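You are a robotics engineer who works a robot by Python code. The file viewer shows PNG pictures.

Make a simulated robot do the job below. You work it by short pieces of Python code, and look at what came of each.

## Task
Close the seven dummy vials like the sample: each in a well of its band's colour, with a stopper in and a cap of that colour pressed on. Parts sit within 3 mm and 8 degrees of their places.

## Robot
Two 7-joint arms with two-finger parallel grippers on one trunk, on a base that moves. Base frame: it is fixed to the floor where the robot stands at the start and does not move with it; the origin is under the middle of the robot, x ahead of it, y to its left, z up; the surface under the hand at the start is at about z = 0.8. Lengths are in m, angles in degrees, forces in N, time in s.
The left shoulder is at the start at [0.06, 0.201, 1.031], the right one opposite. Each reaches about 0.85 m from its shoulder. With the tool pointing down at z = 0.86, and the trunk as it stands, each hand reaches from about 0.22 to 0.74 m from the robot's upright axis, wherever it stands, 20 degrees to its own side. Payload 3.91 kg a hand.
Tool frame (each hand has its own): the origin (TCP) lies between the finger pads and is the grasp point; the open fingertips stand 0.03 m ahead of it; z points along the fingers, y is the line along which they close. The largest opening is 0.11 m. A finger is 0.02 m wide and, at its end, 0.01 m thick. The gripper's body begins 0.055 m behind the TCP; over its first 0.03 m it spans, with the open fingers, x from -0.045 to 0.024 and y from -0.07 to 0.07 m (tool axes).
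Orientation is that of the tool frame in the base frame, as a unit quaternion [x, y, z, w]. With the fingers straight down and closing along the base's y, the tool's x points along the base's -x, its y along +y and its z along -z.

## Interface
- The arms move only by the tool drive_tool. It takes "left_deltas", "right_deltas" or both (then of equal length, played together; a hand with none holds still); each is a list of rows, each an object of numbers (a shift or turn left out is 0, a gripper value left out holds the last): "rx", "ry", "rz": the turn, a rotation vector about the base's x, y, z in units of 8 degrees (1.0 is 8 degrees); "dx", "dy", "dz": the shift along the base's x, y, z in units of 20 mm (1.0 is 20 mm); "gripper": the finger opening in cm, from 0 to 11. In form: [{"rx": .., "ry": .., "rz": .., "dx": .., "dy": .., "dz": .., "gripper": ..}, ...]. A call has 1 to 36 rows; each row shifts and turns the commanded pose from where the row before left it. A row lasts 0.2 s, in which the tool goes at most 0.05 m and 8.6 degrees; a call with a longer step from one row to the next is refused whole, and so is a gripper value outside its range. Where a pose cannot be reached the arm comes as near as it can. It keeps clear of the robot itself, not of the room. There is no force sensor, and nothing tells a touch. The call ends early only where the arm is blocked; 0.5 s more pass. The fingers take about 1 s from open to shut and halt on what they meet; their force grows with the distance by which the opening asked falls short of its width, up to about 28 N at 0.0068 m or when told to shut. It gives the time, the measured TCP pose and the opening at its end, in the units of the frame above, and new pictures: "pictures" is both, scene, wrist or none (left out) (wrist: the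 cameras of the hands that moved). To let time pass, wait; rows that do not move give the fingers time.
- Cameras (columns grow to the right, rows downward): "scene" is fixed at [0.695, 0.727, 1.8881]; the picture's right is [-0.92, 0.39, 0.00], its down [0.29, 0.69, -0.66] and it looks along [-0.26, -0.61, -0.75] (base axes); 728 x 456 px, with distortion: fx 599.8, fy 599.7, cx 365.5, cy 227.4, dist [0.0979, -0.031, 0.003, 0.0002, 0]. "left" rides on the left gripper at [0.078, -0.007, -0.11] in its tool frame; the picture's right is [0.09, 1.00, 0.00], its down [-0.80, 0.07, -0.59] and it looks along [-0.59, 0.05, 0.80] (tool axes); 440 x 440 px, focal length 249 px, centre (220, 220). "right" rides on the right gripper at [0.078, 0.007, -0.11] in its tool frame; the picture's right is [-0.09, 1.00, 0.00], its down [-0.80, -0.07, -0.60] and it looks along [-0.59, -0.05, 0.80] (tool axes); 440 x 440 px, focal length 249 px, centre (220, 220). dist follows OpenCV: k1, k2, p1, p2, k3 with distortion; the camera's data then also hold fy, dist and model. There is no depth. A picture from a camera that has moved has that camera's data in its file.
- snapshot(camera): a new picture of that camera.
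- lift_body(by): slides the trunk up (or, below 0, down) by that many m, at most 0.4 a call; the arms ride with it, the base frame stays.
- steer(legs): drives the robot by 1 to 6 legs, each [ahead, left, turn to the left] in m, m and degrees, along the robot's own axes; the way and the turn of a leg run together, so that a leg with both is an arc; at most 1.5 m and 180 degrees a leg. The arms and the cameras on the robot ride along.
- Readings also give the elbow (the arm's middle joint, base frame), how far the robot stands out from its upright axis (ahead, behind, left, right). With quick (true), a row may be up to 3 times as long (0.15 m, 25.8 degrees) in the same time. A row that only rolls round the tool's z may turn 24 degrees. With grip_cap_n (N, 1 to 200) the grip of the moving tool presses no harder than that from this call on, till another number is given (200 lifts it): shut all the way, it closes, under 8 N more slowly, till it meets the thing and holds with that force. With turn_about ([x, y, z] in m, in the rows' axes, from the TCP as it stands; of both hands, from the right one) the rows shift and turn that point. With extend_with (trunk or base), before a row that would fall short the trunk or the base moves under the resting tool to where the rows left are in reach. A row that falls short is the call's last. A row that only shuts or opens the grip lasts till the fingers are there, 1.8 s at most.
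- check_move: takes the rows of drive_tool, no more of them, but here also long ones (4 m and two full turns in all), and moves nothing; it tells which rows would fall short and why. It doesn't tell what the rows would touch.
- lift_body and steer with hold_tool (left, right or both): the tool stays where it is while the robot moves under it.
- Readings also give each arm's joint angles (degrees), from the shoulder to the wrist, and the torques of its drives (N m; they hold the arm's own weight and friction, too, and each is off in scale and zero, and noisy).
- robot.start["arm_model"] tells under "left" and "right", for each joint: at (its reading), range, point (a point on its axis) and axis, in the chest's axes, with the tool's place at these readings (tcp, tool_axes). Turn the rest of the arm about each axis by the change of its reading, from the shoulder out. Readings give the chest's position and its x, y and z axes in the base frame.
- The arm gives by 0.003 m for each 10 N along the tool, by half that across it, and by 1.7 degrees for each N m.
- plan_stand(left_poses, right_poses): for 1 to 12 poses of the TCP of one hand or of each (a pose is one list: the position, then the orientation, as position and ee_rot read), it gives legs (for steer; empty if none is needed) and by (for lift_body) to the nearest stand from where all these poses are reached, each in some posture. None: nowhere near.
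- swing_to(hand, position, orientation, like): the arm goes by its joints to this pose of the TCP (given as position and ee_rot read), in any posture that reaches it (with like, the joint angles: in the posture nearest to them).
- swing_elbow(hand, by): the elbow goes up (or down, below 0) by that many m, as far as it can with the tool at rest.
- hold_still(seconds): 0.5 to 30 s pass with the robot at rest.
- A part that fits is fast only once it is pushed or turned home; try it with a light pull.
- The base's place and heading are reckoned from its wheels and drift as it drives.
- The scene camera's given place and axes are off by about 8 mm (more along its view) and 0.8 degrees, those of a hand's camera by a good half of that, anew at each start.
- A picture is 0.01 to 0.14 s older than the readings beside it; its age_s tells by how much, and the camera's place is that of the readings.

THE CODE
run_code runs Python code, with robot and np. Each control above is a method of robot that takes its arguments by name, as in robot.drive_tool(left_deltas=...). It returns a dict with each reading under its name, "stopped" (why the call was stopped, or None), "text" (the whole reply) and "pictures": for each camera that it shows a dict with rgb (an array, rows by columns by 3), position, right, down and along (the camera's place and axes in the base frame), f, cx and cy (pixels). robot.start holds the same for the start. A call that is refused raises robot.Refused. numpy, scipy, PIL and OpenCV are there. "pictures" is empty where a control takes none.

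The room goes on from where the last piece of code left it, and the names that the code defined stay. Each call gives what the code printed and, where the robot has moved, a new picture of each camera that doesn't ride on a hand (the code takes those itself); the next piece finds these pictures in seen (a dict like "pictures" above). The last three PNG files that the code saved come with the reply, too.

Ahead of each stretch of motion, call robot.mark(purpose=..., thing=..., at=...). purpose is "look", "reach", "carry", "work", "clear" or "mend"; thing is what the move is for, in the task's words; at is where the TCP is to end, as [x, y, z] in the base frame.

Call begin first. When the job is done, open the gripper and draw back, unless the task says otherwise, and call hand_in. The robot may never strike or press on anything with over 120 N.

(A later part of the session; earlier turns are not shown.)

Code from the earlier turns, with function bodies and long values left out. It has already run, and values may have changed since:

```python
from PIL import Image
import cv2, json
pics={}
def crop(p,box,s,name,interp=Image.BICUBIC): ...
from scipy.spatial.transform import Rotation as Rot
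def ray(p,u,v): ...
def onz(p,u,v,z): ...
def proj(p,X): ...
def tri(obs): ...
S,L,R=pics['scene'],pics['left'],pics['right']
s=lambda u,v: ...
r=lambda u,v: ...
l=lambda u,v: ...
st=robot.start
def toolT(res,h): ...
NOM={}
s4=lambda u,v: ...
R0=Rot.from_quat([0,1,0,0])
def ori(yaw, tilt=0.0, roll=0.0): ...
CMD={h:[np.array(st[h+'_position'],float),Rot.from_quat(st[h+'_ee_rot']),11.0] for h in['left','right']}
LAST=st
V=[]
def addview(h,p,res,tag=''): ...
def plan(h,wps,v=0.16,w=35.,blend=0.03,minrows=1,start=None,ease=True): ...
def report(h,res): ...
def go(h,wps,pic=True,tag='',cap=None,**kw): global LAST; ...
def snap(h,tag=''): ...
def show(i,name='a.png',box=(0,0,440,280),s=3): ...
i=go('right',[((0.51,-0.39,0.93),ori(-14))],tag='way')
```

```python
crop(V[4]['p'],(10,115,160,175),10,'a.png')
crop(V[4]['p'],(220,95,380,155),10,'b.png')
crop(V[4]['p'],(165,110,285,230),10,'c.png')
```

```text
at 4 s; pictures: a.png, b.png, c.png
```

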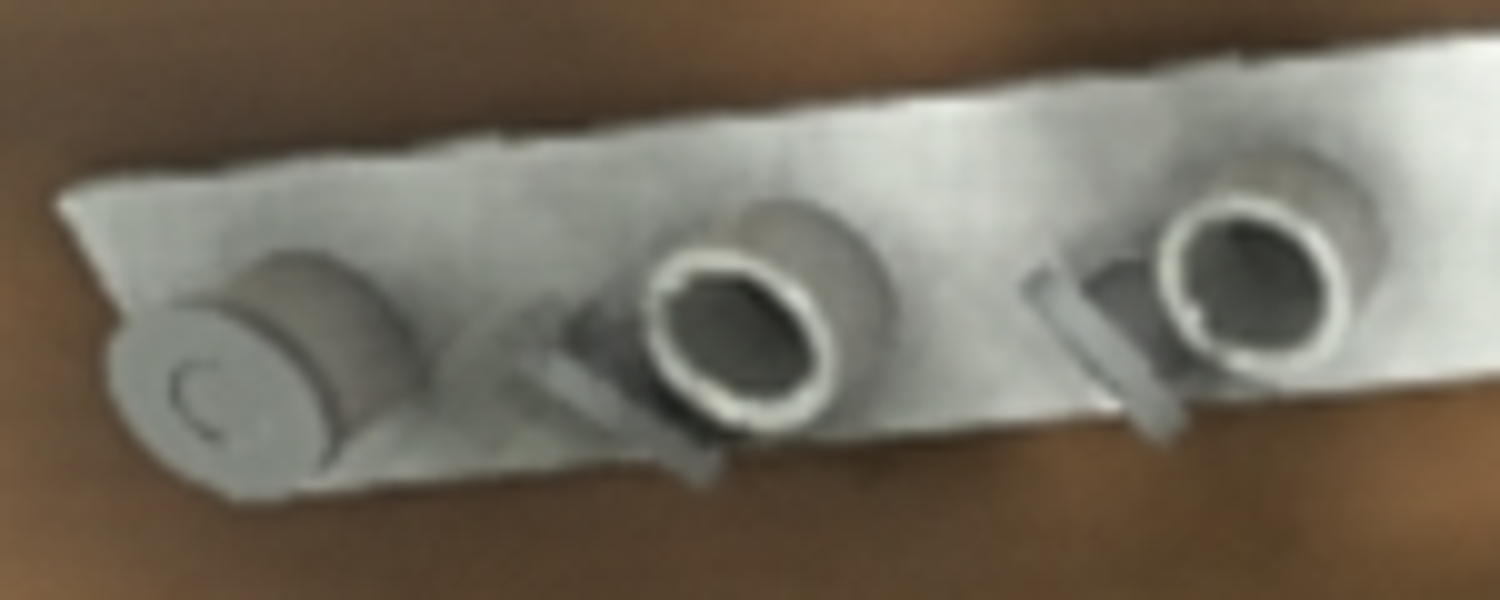

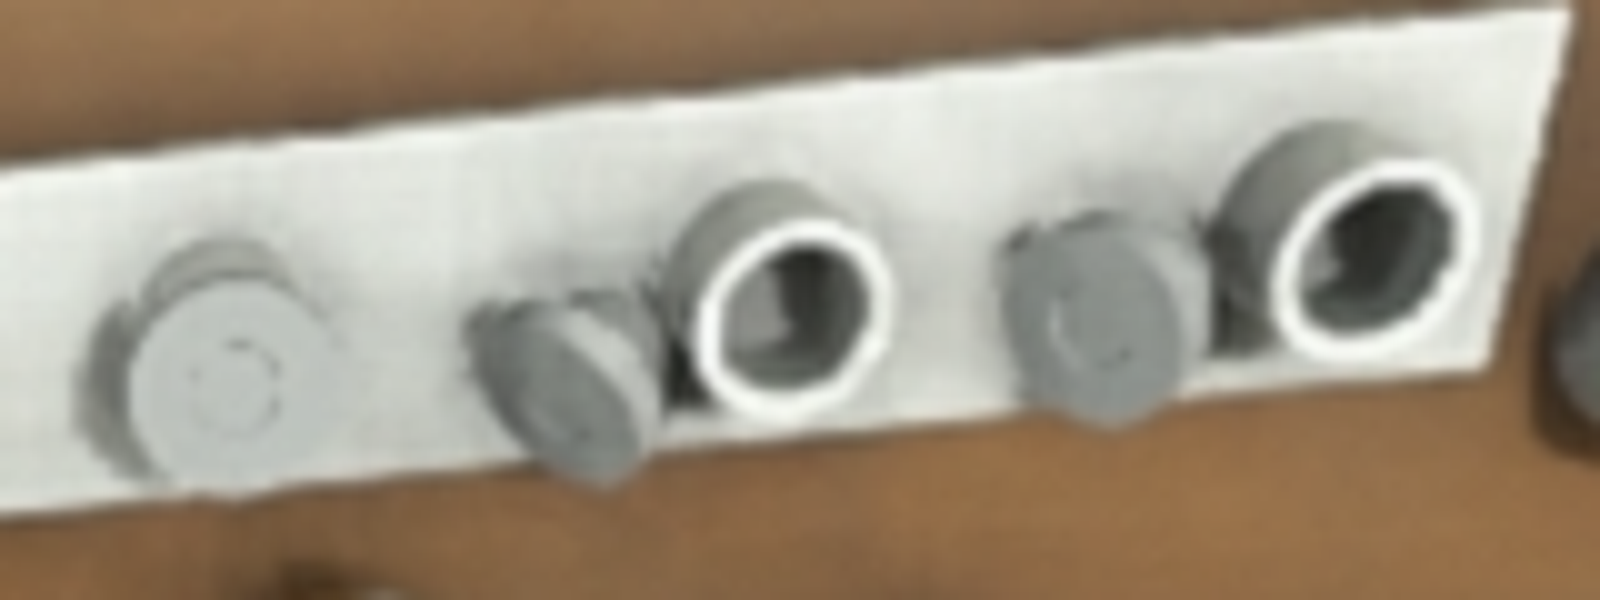

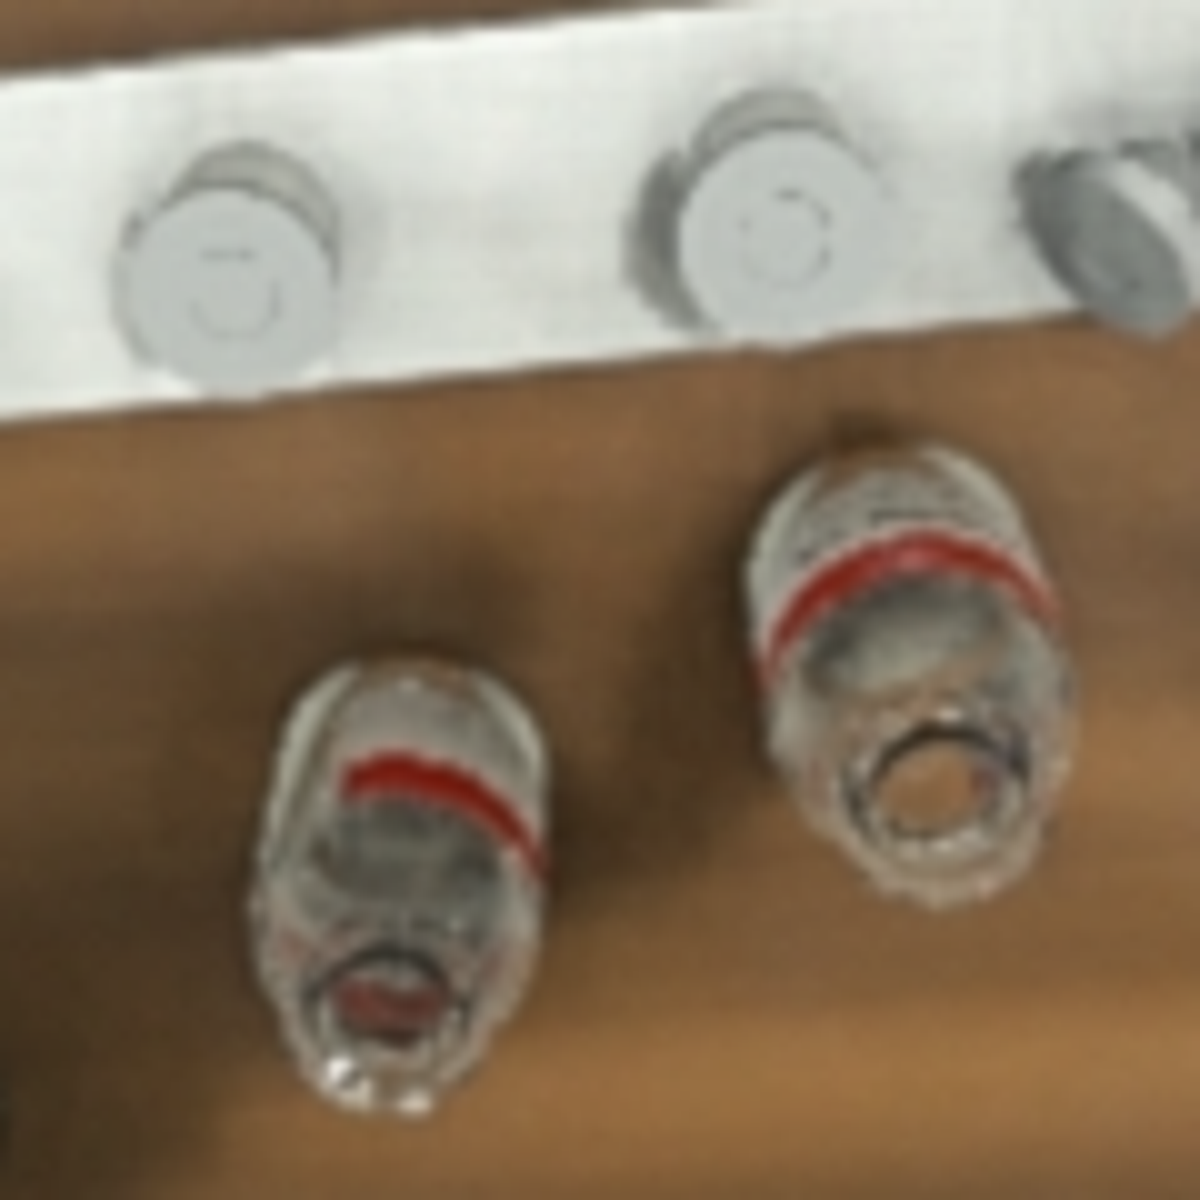

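```python
for i in (2,3,4):
    p=V[i]['p'];C=np.stack([p['right'],p['down'],p['along']],1)
    Rc=Rot.from_quat(V[i]['cmd'][1]).as_matrix()
    print(i,p['position'],Rc.T@(p['position']-V[i]['cmd'][0]),np.degrees(Rot.from_matrix(Rc.T@C@NOM['right'][1].T).as_rotvec()), V[i]['q'])
def chroma(rgb,col):
    f=rgb.astype(np.float32);r,g,b=f[...,0],f[...,1],f[...,2];s_=r+g+b+30
    if col=='R': return (r-1.6*g+0.6*b-0.0*s_)/s_
    if col=='G': return (g-0.5*r-0.5*b)/s_
    if col=='B': return (b-0.5*r-0.5*g)/s_
UP=4
def blobs(p,col,th):
    im=cv2.resize(p['rgb'],None,fx=UP,fy=UP,interpolation=cv2.INTER_CUBIC)
    m=(chroma(im,col)>th).astype(np.uint8)
    cs,hi=cv2.findContours(m,cv2.RETR_CCOMP,cv2.CHAIN_APPROX_NONE)
    out=[]
    for k,c in enumerate(cs):
        if hi[0][k][3]<0 and cv2.contourArea(c)>20*UP*UP:
            holes=[cs[j] for j in range(len(cs)) if hi[0][j][3]==k and cv2.contourArea(cs[j])>8*UP*UP]
            out.append(((c[:,0]+.5)/UP,[(hh[:,0]+.5)/UP for hh in holes]))
    return out
TH=dict(R=0.2,G=0.1,B=0.09)
def showblobs(i,name,box):
    p=V[i]['p'];im=cv2.resize(p['rgb'],None,fx=UP,fy=UP,interpolation=cv2.INTER_CUBIC)
    for col in 'RGB':
        for c,hs in blobs(p,col,TH[col]):
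            for cc in [c]+hs: cv2.polylines(im,[np.int32(cc*UP)],True,(255,255,0),1)
    Image.fromarray(im).crop([b*UP for b in box]).save(name)
showblobs(3,'a.png',(0,0,440,260));showblobs(2,'b.png',(60,40,360,260));showblobs(0,'c.png',(190,100,400,430))
```

```text
2 [ 0.2492 -0.3917  1.1907] [ 0.079   0.0051 -0.1094] [ 0.  0. -0.] [0.0, 1.0, 0.0, -0.001]
3 [ 0.3418 -0.3849  1.1115] [ 0.0795  0.0055 -0.1115] [ 0.0744 -0.0313  0.018 ] [0.062, 0.998, 0.0, 0.001]
4 [ 0.4357 -0.3629  1.0401] [ 0.0786  0.0083 -0.1101] [-0.1279  0.2145 -0.0436] [0.122, 0.993, 0.001, -0.001]
at 4 s; pictures: a.png, b.png, c.png
```

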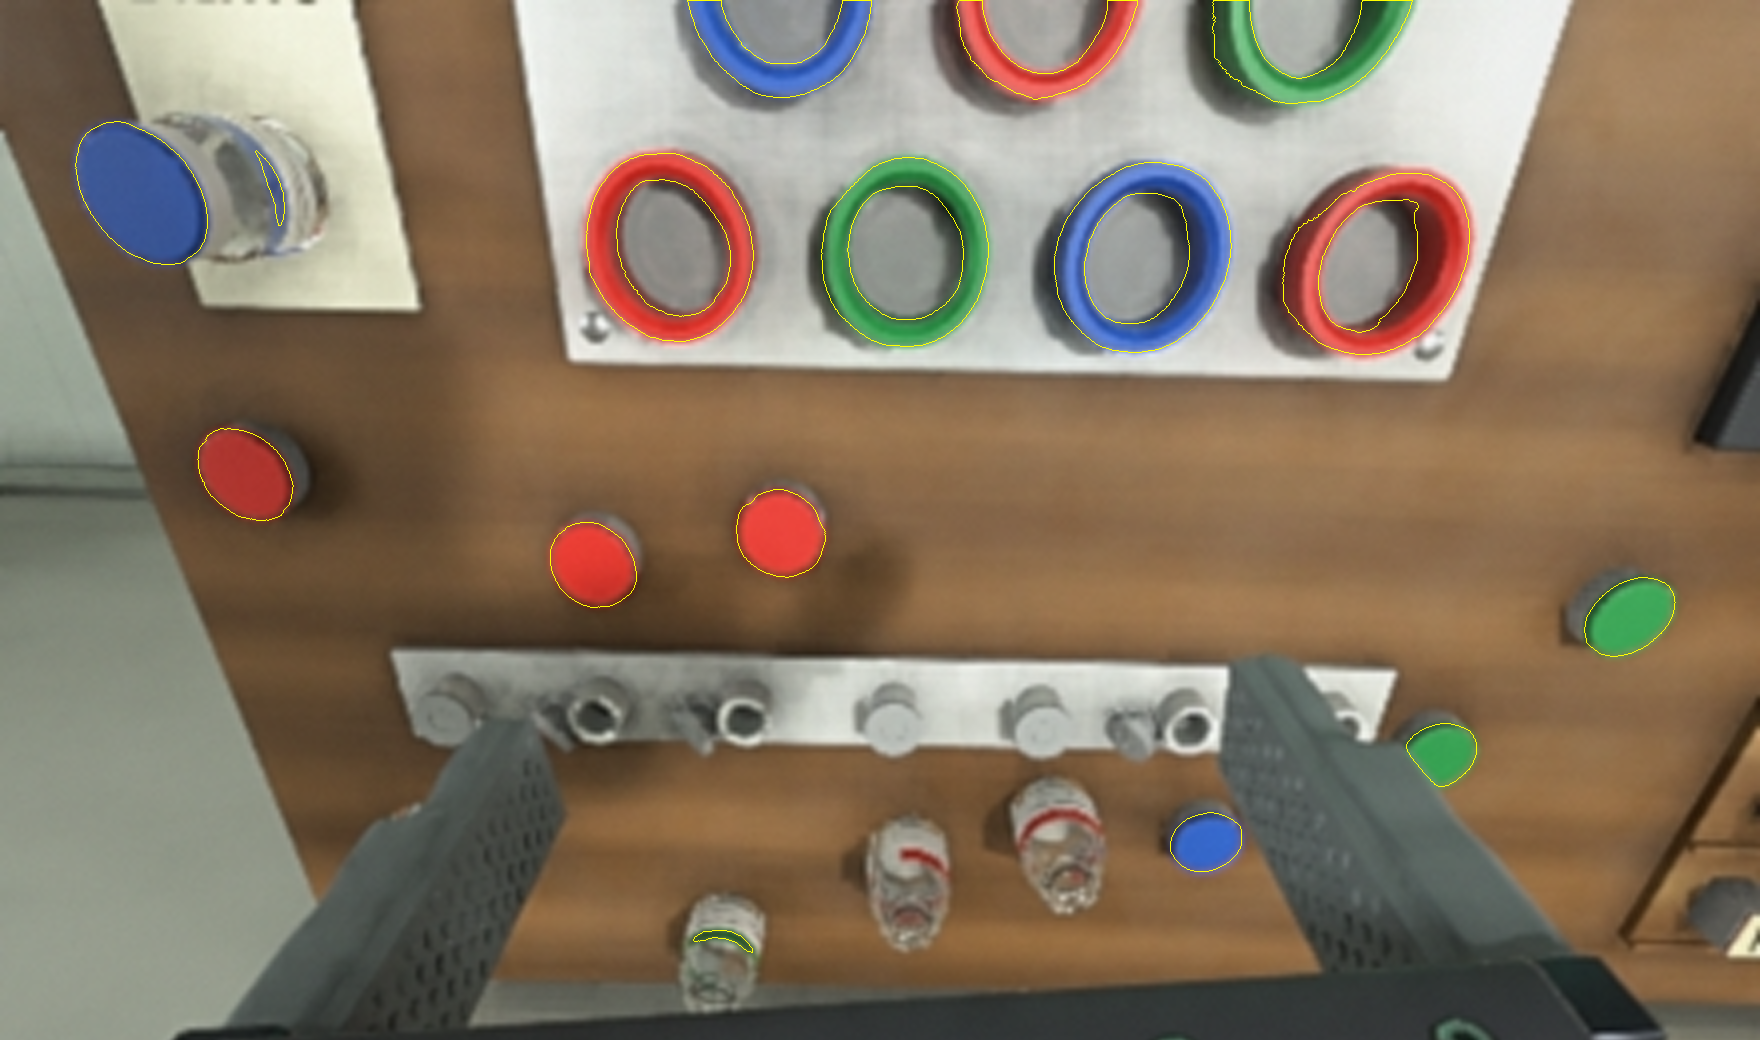

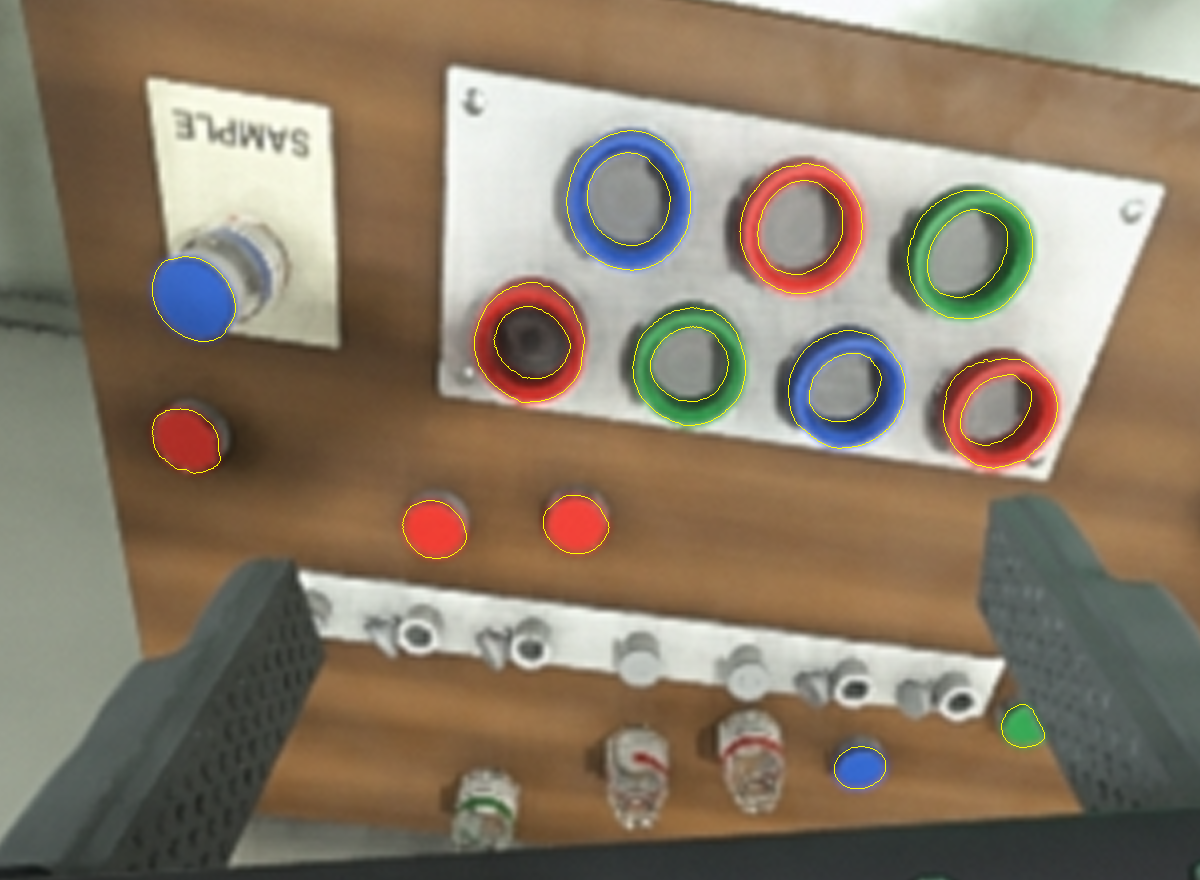

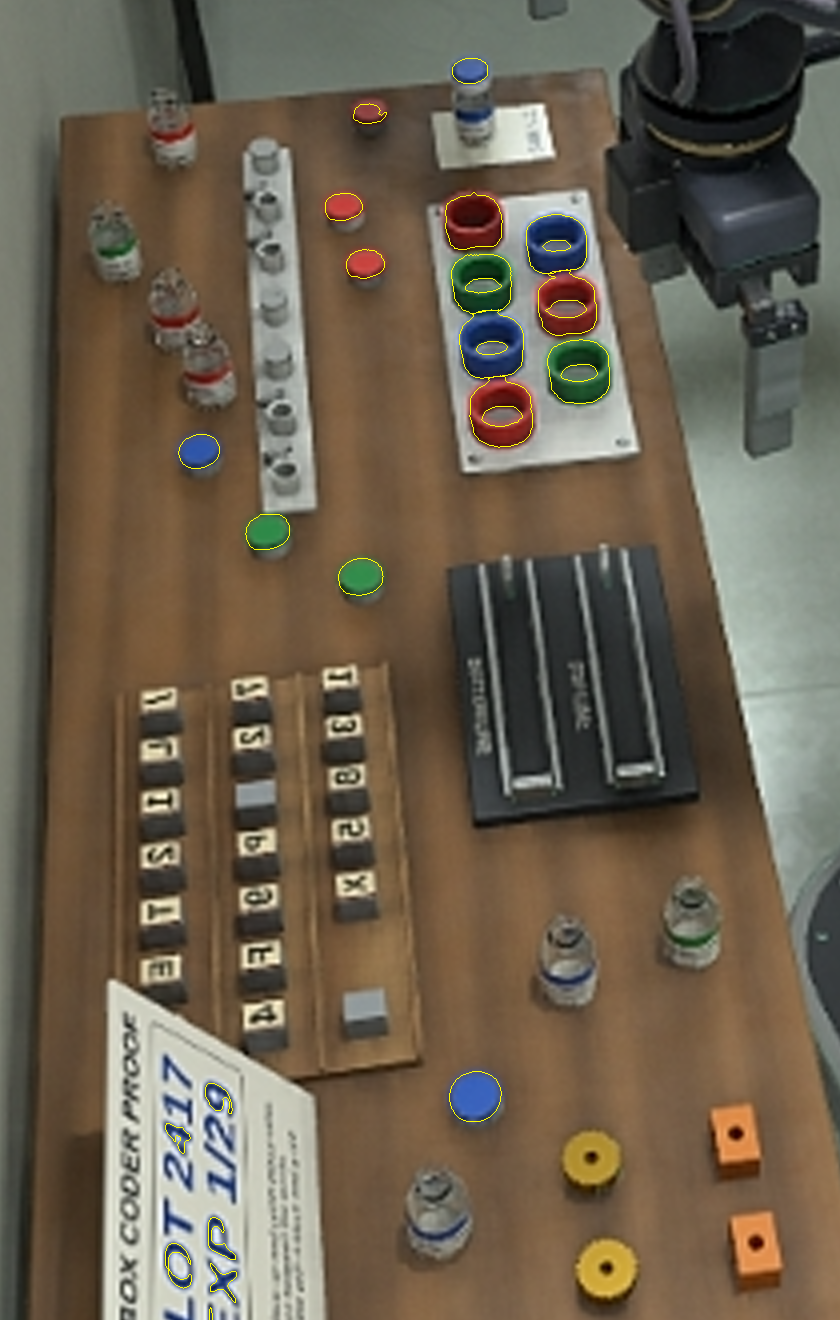

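```python
from scipy.optimize import least_squares
from scipy.ndimage import map_coordinates, gaussian_filter1d
PAR={}; PRI={}
def setp(n,v,sig=None,mean=None):
    PAR[n]=np.atleast_1d(np.array(v,float))
    if sig is not None: PRI[n]=(PAR[n].copy() if mean is None else np.atleast_1d(np.array(mean,float)),np.atleast_1d(np.array(sig,float)))
setp('m_right',np.zeros(6),[.004]*3+[.008]*3);setp('m_left',np.zeros(6),[.004]*3+[.008]*3);setp('m_scene',np.zeros(6),[.008,.008,.015]+[.014]*3)
def cam(i,P=None):
    P=P or PAR;v=V[i];p=v['p']
    if 'C' not in v:
        v['C']=Rot.from_matrix(np.stack([p['right'],p['down'],p['along']],1)).as_matrix()
    m=P['m_'+v['h']];C=v['C'];pos=p['position']+C@m[:3];C=C@cv2.Rodrigues(m[3:].copy())[0]
    n=P.get('v%d'%i)
    if n is not None: pos=pos+n[:3];C=cv2.Rodrigues(n[3:].copy())[0]@C
    q=dict(p);q.update(position=pos,right=C[:,0],down=C[:,1],along=C[:,2]);return q
def chan(i,k):
    v=V[i];d=v.setdefault('ch',{})
    if k not in d:
        f=v['p']['rgb'].astype(np.float32);r_,g,b=f[...,0],f[...,1],f[...,2]
        d[k]=dict(R=lambda:r_-1.7*g+.7*b,G=lambda:g-.5*r_-.5*b,B=lambda:b-.4*r_-.6*g,L=lambda:(r_+g+b)/3,W=lambda:b,N=lambda:b-r_*0.9)[k]()
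    return d[k]
def edges(i,uv,n,k,sign,rng=2.5,ming=4):
    """find edge along normal n (2D) ; sign=-1: channel falls along n"""
    ss=np.arange(-rng-1,rng+1.01,0.25);pts=uv[:,None,:]+ss[None,:,None]*n[:,None,:]
    tg=np.stack([-n[:,1],n[:,0]],1);im=chan(i,k);pr=0
    for o in(-.7,0,.7):
        q=pts+o*tg[:,None,:];pr=pr+map_coordinates(im,[q[...,1]-.5,q[...,0]-.5],order=3,mode='nearest')/3
    g=gaussian_filter1d(pr,1.5,axis=1,order=1,mode='nearest')*4
    g=np.abs(g) if sign==0 else g*sign
    j=np.argmax(g[:,4:-4],1)+4;ar=np.arange(len(j));a,b,c=g[ar,j-1],g[ar,j],g[ar,j+1]
    den=a-2*b+c;off=np.where(den<0,0.5*(a-c)/np.where(den<0,den,-1),0)
    d=ss[j]+np.clip(off,-1,1)*.25
    H,W=im.shape
    ok=(b>ming)&(b>=a)&(b>=c)&(uv[:,0]>4)&(uv[:,0]<W-4)&(uv[:,1]>4)&(uv[:,1]<H-4)
    return uv+d[:,None]*n,ok,b
TH_=np.linspace(0,2*np.pi,36,endpoint=False);CS=np.stack([np.cos(TH_),np.sin(TH_),0*TH_],1)
def cylsil(c,xy,r,z0,z1,cp,inner=False):
    """silhouette points of a vertical cylinder seen from above, and outward offset points"""
    face=(CS[:,:2]@(cp[:2]-xy))>r
    z=np.where(face,z0,z1) if not inner else np.where(face,z1,z0)
    X=np.c_[xy+r*CS[:,:2],z];return X,np.c_[-CS[:,1],CS[:,0],0*z]
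# features: name -> (fn(P,cam)->(X,tangent), channel, sign) ; outward = right of tangent seen from above
FE={}
def addcap(n,col,xy):
    setp(n,xy);FE[n]=(lambda P,c,n=n:cylsil(c,P[n],P['cap'][0],P['zt'][0]+P['cap'][1]-P['cap'][2],P['zt'][0]+P['cap'][1],c['position']),col,-1)
def addwell(n,col,xy):
    setp(n,xy)
    FE[n]=(lambda P,c,n=n:cylsil(c,P[n],P['well'][0],P['zt'][0]+P['zp'][0],P['zt'][0]+P['well'][2],c['position']),col,-1)
    FE[n+'i']=(lambda P,c,n=n:cylsil(c,P[n],P['well'][1],P['zt'][0]+P['zp'][0],P['zt'][0]+P['well'][2]-P['well'][3],c['position'],True),col,1)
setp('zt',0.785);setp('zp',0.003,0.002);setp('cap',[0.0125,0.012,0.002],[.003,.003,.001]);setp('well',[.021,.016,.022,0.002],[.005,.005,.01,.002])
# point observations for a first solution
PO=[]
def po(i,n,u,v): PO.append((i,n,u,v))
def fromcrop(i,x0,y0,sc,d):
    for n,(u,v) in d.items(): po(i,n,x0+u/sc,y0+v/sc)
fromcrop(0,200,105,8,dict(cR1=(660,180),cR2=(609,370),cR3=(652,484),cB1=(319,858),cG1=(457,1020),cG2=(643,1108),smp=(861,98),p1=(1095,340),p2=(776,372),p3=(845,900),s7=(491,902),s6=(486,783),s3=(461,458),s2=(455,357),k1=(498,256),k2=(552,975),k3=(447,980),d1=(1031,272),d2=(802,297)))
fromcrop(0,190,100,4,dict(cB2=(475,1096),p4=(639,450),o1=(736,1133),o2=(755,1243),y2=(606,1268)))
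fromcrop(1,0,100,8,dict(cB1=(366,683),cG1=(670,637),cG2=(864,500),p3=(515,103),s7=(476,558),s6=(246,490),k2=(597,492),k3=(597,608)))
fromcrop(1,50,140,4,dict(cB2=(911,234),o1=(1127,55),o2=(1229,91),y2=(1138,212)))
fromcrop(1,0,0,2,dict(p4=(126,77)))
fromcrop(2,80,40,5,dict(cR1=(132,548),cR2=(442,660),cR3=(621,654),cB1=(974,959),smp=(142,372),p1=(462,84),p2=(450,490),p3=(1210,600),p4=(1356,233),s7=(1099,877),s6=(967,860),s3=(563,811),s2=(423,794),k2=(1156,824),k3=(1131,896),d2=(325,435),d1=(312,133)))
fromcrop(3,0,0,4,dict(cR1=(244,475),cR2=(593,564),cR3=(781,533),cB1=(1206,843),cG2=(1631,617),smp=(140,194),p2=(570,361),p3=(1449,380),s6=(1189,729),s3=(742,721),s2=(594,717),k1=(391,650),k2=(1397,670),d2=(421,310)))
fromcrop(4,0,0,3,dict(cR2=(205,263),cR3=(397,194),cG1=(1190,384),s7=(1072,362),s6=(895,378),s3=(405,428),s2=(252,444),k1=(47,401),k2=(1131,286),k3=(1106,396)))
for n in set(o[1] for o in PO): setp('pt_'+n,tri([(V[i]['p'],u,v) for i,m,u,v in PO if m==n])[0])
def solve(free,resfn,loss='soft_l1',verbose=True):
    sizes=[len(PAR[n]) for n in free];x0=np.concatenate([PAR[n] for n in free])
    def unpack(x):
        P=dict(PAR);k=0
        for n,s_ in zip(free,sizes): P[n]=x[k:k+s_];k+=s_
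        return P
    def f(x):
        P=unpack(x);r_=resfn(P)
        if loss: r_=np.sign(r_)*np.sqrt(2*np.log1p(r_*r_/2))
        return np.concatenate([r_]+[(P[n]-PRI[n][0])/PRI[n][1] for n in free if n in PRI])
    so=least_squares(f,x0,x_scale=1e-3,diff_step=None,method='trf',max_nfev=40)
    PAR.update({n:v.copy() for n,v in unpack(so.x).items() if n in free})
    try: sd=np.sqrt(np.diag(np.linalg.inv(so.jac.T@so.jac)))
    except Exception: sd=so.x*np.nan
    SD=unpack(sd);return {n:SD[n] for n in free}
def res_pts(P,sig=0.5):
    cs={i:cam(i,P) for i in set(o[0] for o in PO)}
    return np.concatenate([(proj(cs[i],P['pt_'+n])[0]-(u,v))/sig for i,n,u,v in PO])
for i in (1,2,3,4): setp('v%d'%i,np.zeros(6),[.0005]*3+[.0015]*3)
free=['m_right','m_left','m_scene','v2','v3','v4']+[n for n in PAR if n.startswith('pt_')]
sd=solve(free,res_pts)
for n in sorted(free): print(n,PAR[n],sd[n])
print(np.round(res_pts(PAR,1).reshape(-1,2).T,1))
```

```text
m_left [ 0.0008 -0.0002  0.0042  0.0027  0.0078 -0.    ] [0.0033 0.0032 0.003  0.0063 0.0054 0.0053]
m_right [-0.0008  0.0017 -0.0025 -0.0011 -0.0041  0.0045] [0.003  0.0031 0.0029 0.004  0.0042 0.005 ]
m_scene [ 0.0059 -0.0018 -0.0027  0.0031  0.0078 -0.0081] [0.0062 0.0066 0.008  0.0046 0.0045 0.0057]
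pt_cB1 [ 0.5747 -0.3124  0.8061] [0.0031 0.003  0.0037]
pt_cB2 [0.5615 0.164  0.8093] [0.0038 0.0041 0.004 ]
pt_cG1 [ 0.5539 -0.2319  0.8078] [0.0031 0.003  0.0036]
pt_cG2 [ 0.513  -0.1778  0.8079] [0.0031 0.0031 0.0036]
pt_cR1 [ 0.3792 -0.5888  0.8031] [0.003  0.0031 0.0045]
pt_cR2 [ 0.4261 -0.4967  0.8055] [0.0029 0.0028 0.0039]
pt_cR3 [ 0.4296 -0.4364  0.8058] [0.0029 0.0028 0.0038]
pt_d1 [ 0.2729 -0.5006  0.7972] [0.003  0.0031 0.0046]
pt_d2 [ 0.3514 -0.5189  0.7969] [0.0029 0.003  0.0044]
pt_k1 [ 0.4419 -0.5782  0.7956] [0.003  0.0031 0.0043]
pt_k2 [ 0.5213 -0.2455  0.7991] [0.003  0.003  0.0036]
pt_k3 [ 0.5523 -0.2531  0.8009] [0.0031 0.003  0.0037]
pt_o1 [0.4528 0.2365 0.8205] [0.0038 0.0043 0.004 ]
pt_o2 [0.4658 0.2904 0.8205] [0.004  0.0046 0.0042]
pt_p1 [ 0.2657 -0.4574  0.7986] [0.0029 0.0031 0.0044]
pt_p2 [ 0.3721 -0.4836  0.7973] [0.0029 0.0029 0.0042]
pt_p3 [ 0.4302 -0.2396  0.8016] [0.003  0.003  0.0036]
pt_p4 [ 0.3239 -0.2141  0.8004] [0.003  0.0032 0.0036]
pt_s2 [ 0.4734 -0.5133  0.8123] [0.0029 0.0028 0.0039]
pt_s3 [ 0.485  -0.4648  0.8127] [0.0029 0.0028 0.0039]
pt_s6 [ 0.52   -0.3185  0.8136] [0.003  0.0029 0.0037]
pt_s7 [ 0.5322 -0.269   0.8145] [0.003  0.003  0.0036]
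pt_smp [ 0.3166 -0.543   0.855 ] [0.0029 0.0029 0.0041]
pt_y2 [0.5341 0.2735 0.8174] [0.004  0.0045 0.0042]
v2 [-0.      0.      0.0001  0.0002 -0.0002 -0.0004] [0.0005 0.0005 0.0005 0.0013 0.0013 0.0012]
v3 [-0.     -0.     -0.0002  0.0002  0.0003 -0.0005] [0.0004 0.0004 0.0004 0.0012 0.0012 0.0012]
v4 [ 0.     -0.      0.0002 -0.0004 -0.0001  0.0006] [0.0005 0.0005 0.0005 0.0014 0.0014 0.0013]
[[-0.1 -0.1  0.1  0.   0.1  0.2  0.1 -0.1 -0.1  0.1 -0.  -0.2  0.2  0.1 -0.   0.2 -0.1 -0.  -0.3 -0.3  0.1 -0.   0.2 -0.  -0.   0.1  0.  -0.   0.3
   0.1  0.1 -0.3  0.2  0.  -0.1  0.  -0.2 -0.1  0.2 -0.1  0.2  0.   0.   0.2 -0.1  0.1  0.3  0.1 -0.3 -0.1 -0.1 -0.7 -0.   0.   0.  -0.2 -0.  -0.1
  -0.   0.  -0.2  0.1 -0.   0.2  0.2  0.1 -0.1  0.1  0.1  0.1  0.  -0.1  0.   0.  -0.1 -0.1 -0.   0.1]
 [ 0.  -0.1 -0.   0.1 -0.1  0.  -0.1 -0.   0.1  0.  -0.4 -0.3 -0.2  0.1  0.2  0.1  0.5 -0.  -0.2 -0.1  0.4 -0.   0.  -0.  -0.3 -0.1  0.1  0.1 -0.4
  -0.3  0.3  0.4 -0.2 -0.   0.2 -0.   0.1  0.2  0.1  0.1  0.1 -0.1 -0.   0.  -0.1 -0.   0.1 -0.1 -0.1 -0.1  0.4 -0.  -0.2 -0.  -0.1 -0.1 -0.   0.1
  -0.   0.1 -0.   0.1 -0.1 -0.2  0.1 -0.1  0.2  0.   0.  -0.   0.1  0.1  0.1  0.2  0.1  0.1 -0.4 -0.2]]
at 4 s; pictures: none, as the robot has not moved
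```

```python
def two(i,j,box,s,name):
    a=crop(V[i]['p'],box,s,'t.png');b=crop(V[j]['p'],box,s,'t.png')
    im=Image.new('RGB',(a.width*2,a.height));im.paste(a,(0,0));im.paste(b,(a.width,0));im.save(name)
import os
two(3,4,(80,170,155,265),10,'a.png');two(3,4,(295,155,370,250),10,'b.png');os.remove('t.png')
```

```text
at 4 s; pictures: a.png, b.png
```

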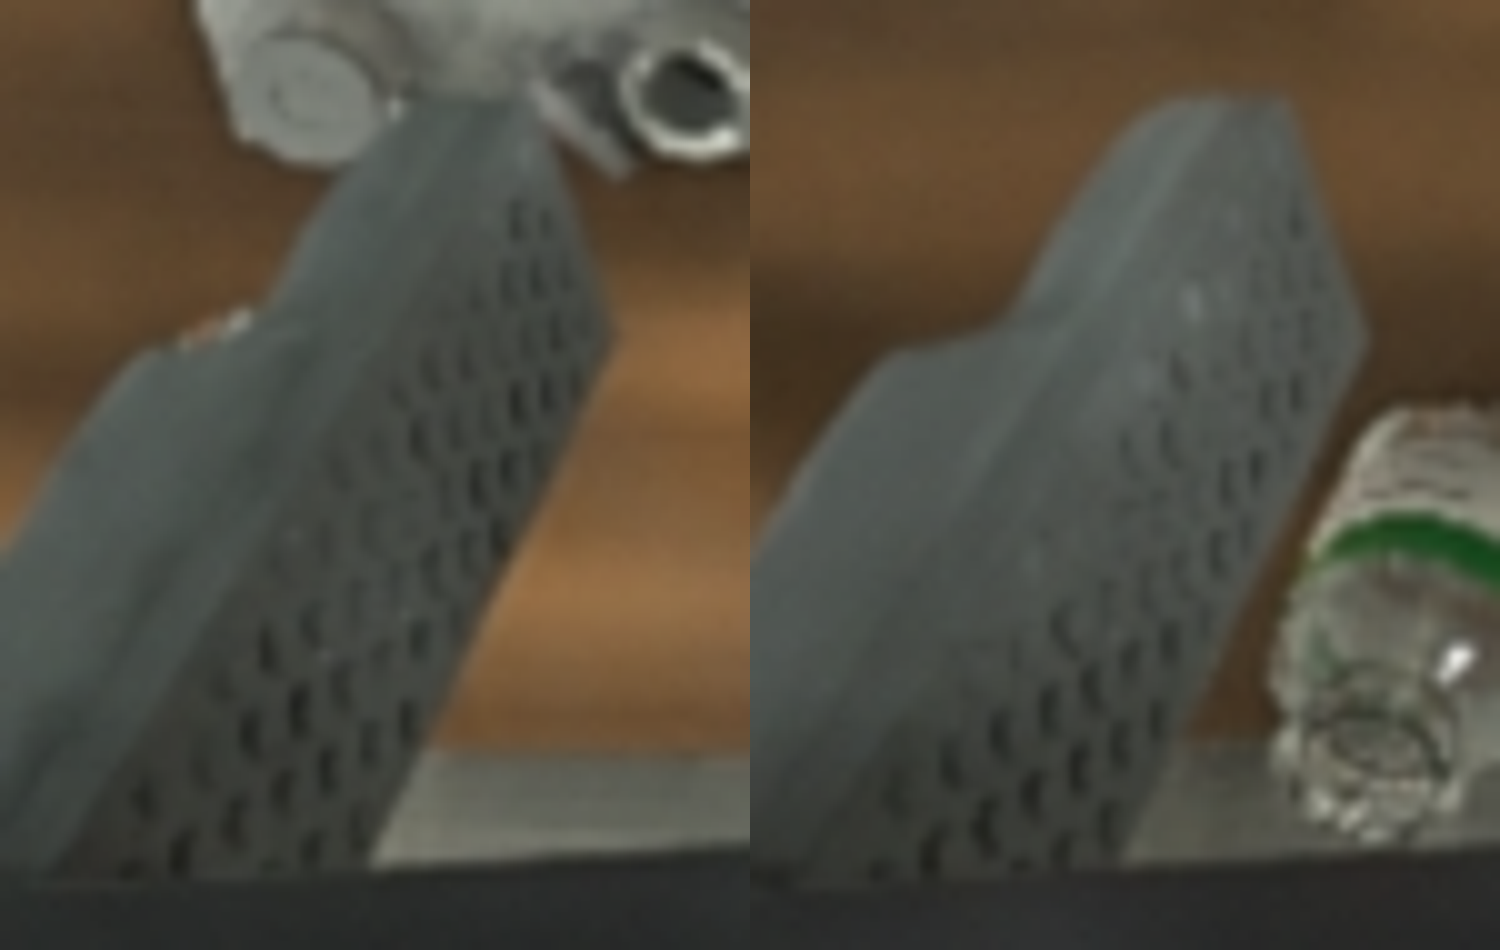

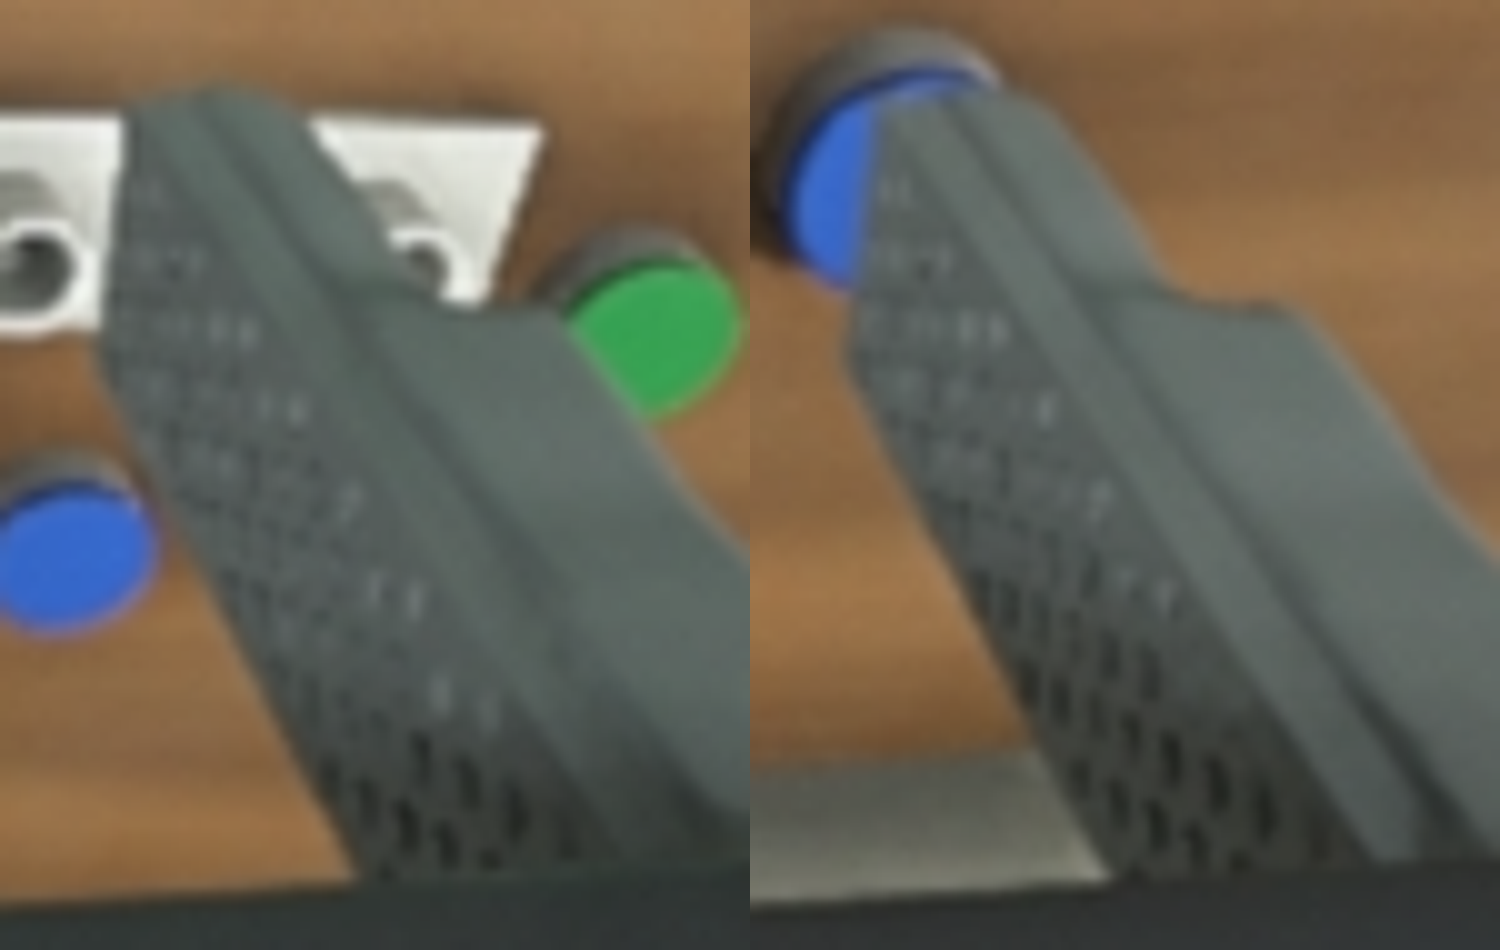

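```python
a5=np.radians(5.05)
def nominal(h):
    sg=1 if h=='right' else -1
    Z=Rot.from_euler('z',sg*a5).as_matrix();sn=0.5955;cn=np.sqrt(1-sn*sn)
    return Z@np.array([0.0783,0,-0.11]),Z@np.array([[0,1,0],[-cn,0,-sn],[-sn,0,cn]]).T
NOM={h:nominal(h) for h in('left','right')}
def toolpose(i,P=None):
    """tool pose from the picture's camera data"""
    v=V[i];cam(i);c,C=NOM[v['h']];Rm=v['C']@C.T;t=v['p']['position']-Rm@c
    n=(P or PAR).get('v%d'%i)
    if n is not None:
        Rm=cv2.Rodrigues(n[3:].copy())[0]@Rm;t=v['p']['position']+n[:3]-Rm@c
    return t,Rm
def camtool(h,P=None):
    m=(P or PAR)['m_'+h];c,C=NOM[h];pos=c+C@m[:3];C=C@cv2.Rodrigues(m[3:].copy())[0]
    return dict(position=pos,right=C[:,0],down=C[:,1],along=C[:,2],f=249.4,cx=220.,cy=220.)
setp('fing',[0.0095,0.030,0.055],[.001,.0007,.0002]);setp('scr',[0.024,-0.06,0.02,0.04],[.005,.01,.02,.02])
FO={'right':[(1,-1,133.5,179.5),(-1,-1,141.8,203.5),(1,1,307.4,165.6),(-1,1,304.6,190.5)],
    'left':[(1,-1,121.,170.),(-1,-1,124.7,195.5),(1,1,305.7,185.7),(-1,1,299.3,210.)]}
SO={'right':[(3,-1,65.0,277.8),(2,-1,129,274.5),(2,1,294,264.9),(3,1,366,260.5)],'left':[(3,-1,32.8,281.3),(2,-1,115,286.3),(2,1,304.6,298.5),(3,1,378.2,302.8)]}
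def res_fing(P):
    o=[]
    for h in FO:
        c=camtool(h,P);a,z,w=P['fing']
        for sx,sy,u,v in FO[h]: o.append((proj(c,[sx*a,sy*w,z])[0]-(u,v))/0.5)
        for k,sy,u,v in SO[h]: o.append((proj(c,[P['scr'][0],sy*P['scr'][k],P['scr'][1]])[0]-(u,v))/1.0)
    return np.concatenate(o)
GR={'zcap':['cR1','cR2','cR3','cB1','cB2','cG1','cG2'],'zpl':['p1','p2','p3','p4'],'zsl':['s2','s3','s6','s7'],'zk':['k1','k2','k3'],'zo':['o1','o2'],'zd':['d1','d2']}
for g in GR: setp(g,0.8)
def res_lev(P): return np.array([(P['pt_'+n][2]-P[g][0])/0.0003 for g in GR for n in GR[g]])
free=['m_right','m_left','m_scene','v2','v3','v4','fing','scr']+list(GR)+[n for n in PAR if n.startswith('pt_')]
sd=solve(free,lambda P:np.concatenate([res_pts(P,0.3),res_fing(P),res_lev(P)]))
for n in sorted(free): print(n,PAR[n],sd[n])
print(np.round(res_fing(PAR).reshape(-1,2).T,1));print(res_pts(PAR,1).std())
for i in (1,2,3,4): print(i,toolpose(i)[0]-V[i]['t'],toolpose(i)[0]-V[i]['cmd'][0])
```

```text
fing [0.0089 0.0299 0.055 ] [0.0001 0.0007 0.0002]
m_left [ 0.0038 -0.0019  0.0059  0.0039  0.0012 -0.0066] [0.0002 0.0006 0.0009 0.0025 0.0016 0.0016]
m_right [ 0.0019  0.0018 -0.0034 -0.0028 -0.0112 -0.0023] [0.0004 0.0006 0.0009 0.003  0.0023 0.0018]
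m_scene [ 0.0087  0.0051  0.0002  0.009   0.006  -0.0093] [0.0043 0.0039 0.0042 0.0025 0.0031 0.0031]
pt_cB1 [ 0.5736 -0.3127  0.8077] [0.0011 0.0007 0.0013]
pt_cB2 [0.5595 0.1627 0.8078] [0.0014 0.0012 0.0013]
pt_cG1 [ 0.5531 -0.2325  0.8079] [0.001  0.0007 0.0012]
pt_cG2 [ 0.5122 -0.1787  0.8078] [0.001  0.0007 0.0012]
pt_cR1 [ 0.3793 -0.5879  0.8078] [0.0008 0.001  0.0013]
pt_cR2 [ 0.4261 -0.4968  0.8079] [0.0008 0.0008 0.0013]
pt_cR3 [ 0.4295 -0.4365  0.8078] [0.0007 0.0006 0.0013]
pt_d1 [ 0.2733 -0.5007  0.8004] [0.0008 0.0009 0.0017]
pt_d2 [ 0.3515 -0.5188  0.8004] [0.0008 0.0009 0.0017]
pt_k1 [ 0.4419 -0.5774  0.8   ] [0.0009 0.0011 0.0013]
pt_k2 [ 0.5203 -0.2463  0.8   ] [0.0009 0.0006 0.0013]
pt_k3 [ 0.5519 -0.2534  0.8003] [0.001  0.0007 0.0013]
pt_o1 [0.4509 0.2347 0.8178] [0.0013 0.0012 0.0016]
pt_o2 [0.4638 0.2883 0.8177] [0.0014 0.0014 0.0016]
pt_p1 [ 0.266  -0.4576  0.8018] [0.0008 0.0008 0.0013]
pt_p2 [ 0.372  -0.483   0.8017] [0.0008 0.0008 0.0013]
pt_p3 [ 0.4297 -0.2404  0.8019] [0.0008 0.0006 0.0013]
pt_p4 [ 0.3234 -0.2156  0.8018] [0.0008 0.0007 0.0013]
pt_s2 [ 0.4733 -0.5131  0.8151] [0.0008 0.0008 0.0013]
pt_s3 [ 0.4848 -0.4647  0.8151] [0.0008 0.0007 0.0013]
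pt_s6 [ 0.5192 -0.3188  0.8151] [0.0009 0.0005 0.0013]
pt_s7 [ 0.5314 -0.2694  0.8152] [0.0009 0.0006 0.0013]
pt_smp [ 0.317  -0.5424  0.8581] [0.0007 0.001  0.0015]
pt_y2 [0.532  0.2717 0.8143] [0.0015 0.0013 0.0017]
scr [ 0.0224 -0.0627  0.0249  0.0454] [0.0016 0.0016 0.0007 0.0013]
v2 [ 0.0001  0.0003 -0.0001  0.0009 -0.0003  0.0001] [0.0004 0.0004 0.0004 0.0012 0.0012 0.0011]
v3 [-0.     -0.     -0.0001  0.0002  0.0002 -0.0004] [0.0004 0.0004 0.0004 0.0012 0.0012 0.001 ]
v4 [-0.0001 -0.0004  0.0002 -0.0017  0.0004  0.0005] [0.0004 0.0004 0.0004 0.0012 0.0014 0.0011]
zcap [0.8078] [0.0012]
zd [0.8004] [0.0017]
zk [0.8001] [0.0013]
zo [0.8177] [0.0016]
zpl [0.8018] [0.0013]
zsl [0.8151] [0.0013]
[[ 0.3 -0.8  0.3 -0.3  0.2  0.   0.1  0.1 -0.7 -0.1 -0.5 -4.   0.2  0.5  0.4  0.3]
 [ 0.3 -1.4  0.1  0.4 -0.1 -0.4 -0.   0.4 -0.7  0.7 -0.  -0.2  0.1  0.2 -0.2  0.1]]
0.20053441570947406
1 [-0.0014 -0.001   0.0011] [-0.0014 -0.001   0.0011]
2 [-0.0009 -0.0013 -0.0006] [-0.0009 -0.0013 -0.0006]
3 [-0.0005 -0.0004 -0.0006] [-0.0016 -0.0014  0.0015]
4 [-0.0002 -0.0014 -0.0017] [-0.0007  0.0015  0.    ]
at 4 s; pictures: none, as the robot has not moved
```

```python
FO['left'][3]=(-1,1,299.9,210.)
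PAR['zt'][:]=0.7975;PRI['zt']=(np.array([0.7975]),np.array([1e-4]));setp('zp',0.004,0.002);setp('cap',[0.0115,0.0105,0.002],[.003,.003,.001]);setp('well',[.021,.016,.024,0.002],[.005,.005,.01,.002])
for n in GR['zcap']: addcap(n,n[1],PAR['pt_'+n][:2])
c2=cam(2)
for n,(u,v) in dict(wR1=(562,428),wG1=(762,457),wB2=(960,486),wR3=(1152,514),wB1=(686,250),wR2=(904,284),wG2=(1115,316)).items():
    addwell(n,n[1],onz(c2,80+u/5,40+v/5,0.82)[:2])
setp('smp',PAR['pt_smp'])
FE['smp']=(lambda P,c:cylsil(c,P['smp'][:2],P['cap'][0],P['smp'][2]-P['cap'][2],P['smp'][2],c['position']),'B',-1)
def handmask(i,uv,margin=3):
    """True where a pixel is free of the gripper"""
    v=V[i]
    if v['h']=='scene': return np.ones(len(uv),bool)
    if 'mask' not in v:
        c=camtool(v['h']);m=np.zeros((440*2,440*2),np.uint8);w=v['w']/2
        for sy in(-1,1):
            for (z0,z1,th) in((-0.055,0.031,0.0105),(-0.055,0.004,0.018)):
                X=np.array([[x,sy*y,z] for x in(-.0105,.0105) for y in(w,w+th) for z in(z0,z1)])
                cv2.fillConvexPoly(m,cv2.convexHull(np.int32(proj(c,X)*2)),1)
        ln=[(0,262),(440,236)] if v['h']=='right' else [(0,252),(440,280)]
        cv2.fillConvexPoly(m,np.int32([ln[0],ln[1],(440,440),(0,440)])*2,1)
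        v['mask']=cv2.distanceTransform(1-m,cv2.DIST_L2,3)/2
    k=np.clip(np.int32(uv*2),0,879);return v['mask'][k[:,1],k[:,0]]>margin
EO={}
def measure(i,n,rng=2.5,ming=4,minn=8):
    c=cam(i);fn,k,sg=FE[n];X,Tn=fn(PAR,c)
    if ((X-c['position'])@c['along']).min()<0.02: return
    uv=proj(c,X);t2=proj(c,X+1e-4*Tn)-uv;t2/=np.linalg.norm(t2,axis=1)[:,None]
    nn=np.stack([-t2[:,1],t2[:,0]],1)
    e,ok,b=edges(i,uv,nn,k,sg,rng,ming);ok&=handmask(i,uv)
    if ok.sum()>=minn: ok&=b>0.3*np.median(b[ok])
    if ok.sum()>=minn: EO[(i,n)]=(e[ok],nn[ok],ok)
    else: EO.pop((i,n),None)
def res_edge(P,keys=None,sig=0.5):
    keys=keys if keys is not None else list(EO)
    cs={i:cam(i,P) for i in set(k[0] for k in keys)};o=[]
    for i,n in keys:
        e,nn,ok=EO[(i,n)];X,_=FE[n][0](P,cs[i]);o.append(((proj(cs[i],X[ok])-e)*nn).sum(1)/sig)
    return np.concatenate(o)
def overlay(i,names,name,box=(0,0,440,270),sc=4,extra=None):
    im=cv2.resize(V[i]['p']['rgb'][box[1]:box[3],box[0]:box[2]],None,fx=sc,fy=sc,interpolation=cv2.INTER_CUBIC);c=cam(i)
    for n in names:
        X,_=FE[n][0](PAR,c)
        for u in (proj(c,X)-box[:2])*sc: cv2.circle(im,(int(u[0]*4),int(u[1]*4)),5,(255,255,0),-1,cv2.LINE_AA,2)
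    for X in extra or []:
        for u in (proj(c,X)-box[:2])*sc: cv2.circle(im,(int(u[0]*4),int(u[1]*4)),5,(0,255,255),-1,cv2.LINE_AA,2)
    if name: Image.fromarray(im).save(name)
    return im
WELLS=[n for n in FE if n[0]=='w' and n[-1]!='i'];CAPS=GR['zcap']
setp('zpl',0.8018)
for it in range(3):
    for i in range(5):
        for n in FE: measure(i,n,rng=[3,2,1.5][it])
    sd=solve(['cap','well','smp']+WELLS+CAPS,res_edge)
print({n:PAR[n] for n in sd},res_edge(PAR,sig=1).std())
overlay(3,list(FE),'a.png');overlay(0,list(FE),'b.png',(220,105,360,255),8)
```

```text
{'cap': array([0.0125, 0.0107, 0.001 ]), 'well': array([0.0197, 0.0156, 0.0261, 0.0024]), 'smp': array([ 0.3174, -0.5426,  0.8581]), 'wR1': array([ 0.3526, -0.4433]), 'wG1': array([ 0.3665, -0.3847]), 'wB2': array([ 0.3805, -0.3259]), 'wR3': array([ 0.3943, -0.2677]), 'wB1': array([ 0.3091, -0.4021]), 'wR2': array([ 0.323 , -0.3429]), 'wG2': array([ 0.3366, -0.285 ]), 'cR1': array([ 0.3797, -0.5876]), 'cR2': array([ 0.4268, -0.4968]), 'cR3': array([ 0.43  , -0.4367]), 'cB1': array([ 0.5745, -0.3124]), 'cB2': array([0.5597, 0.1632]), 'cG1': array([ 0.5538, -0.2324]), 'cG2': array([ 0.513 , -0.1785])} 0.4248476698984456
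at 4 s; pictures: a.png, b.png
```

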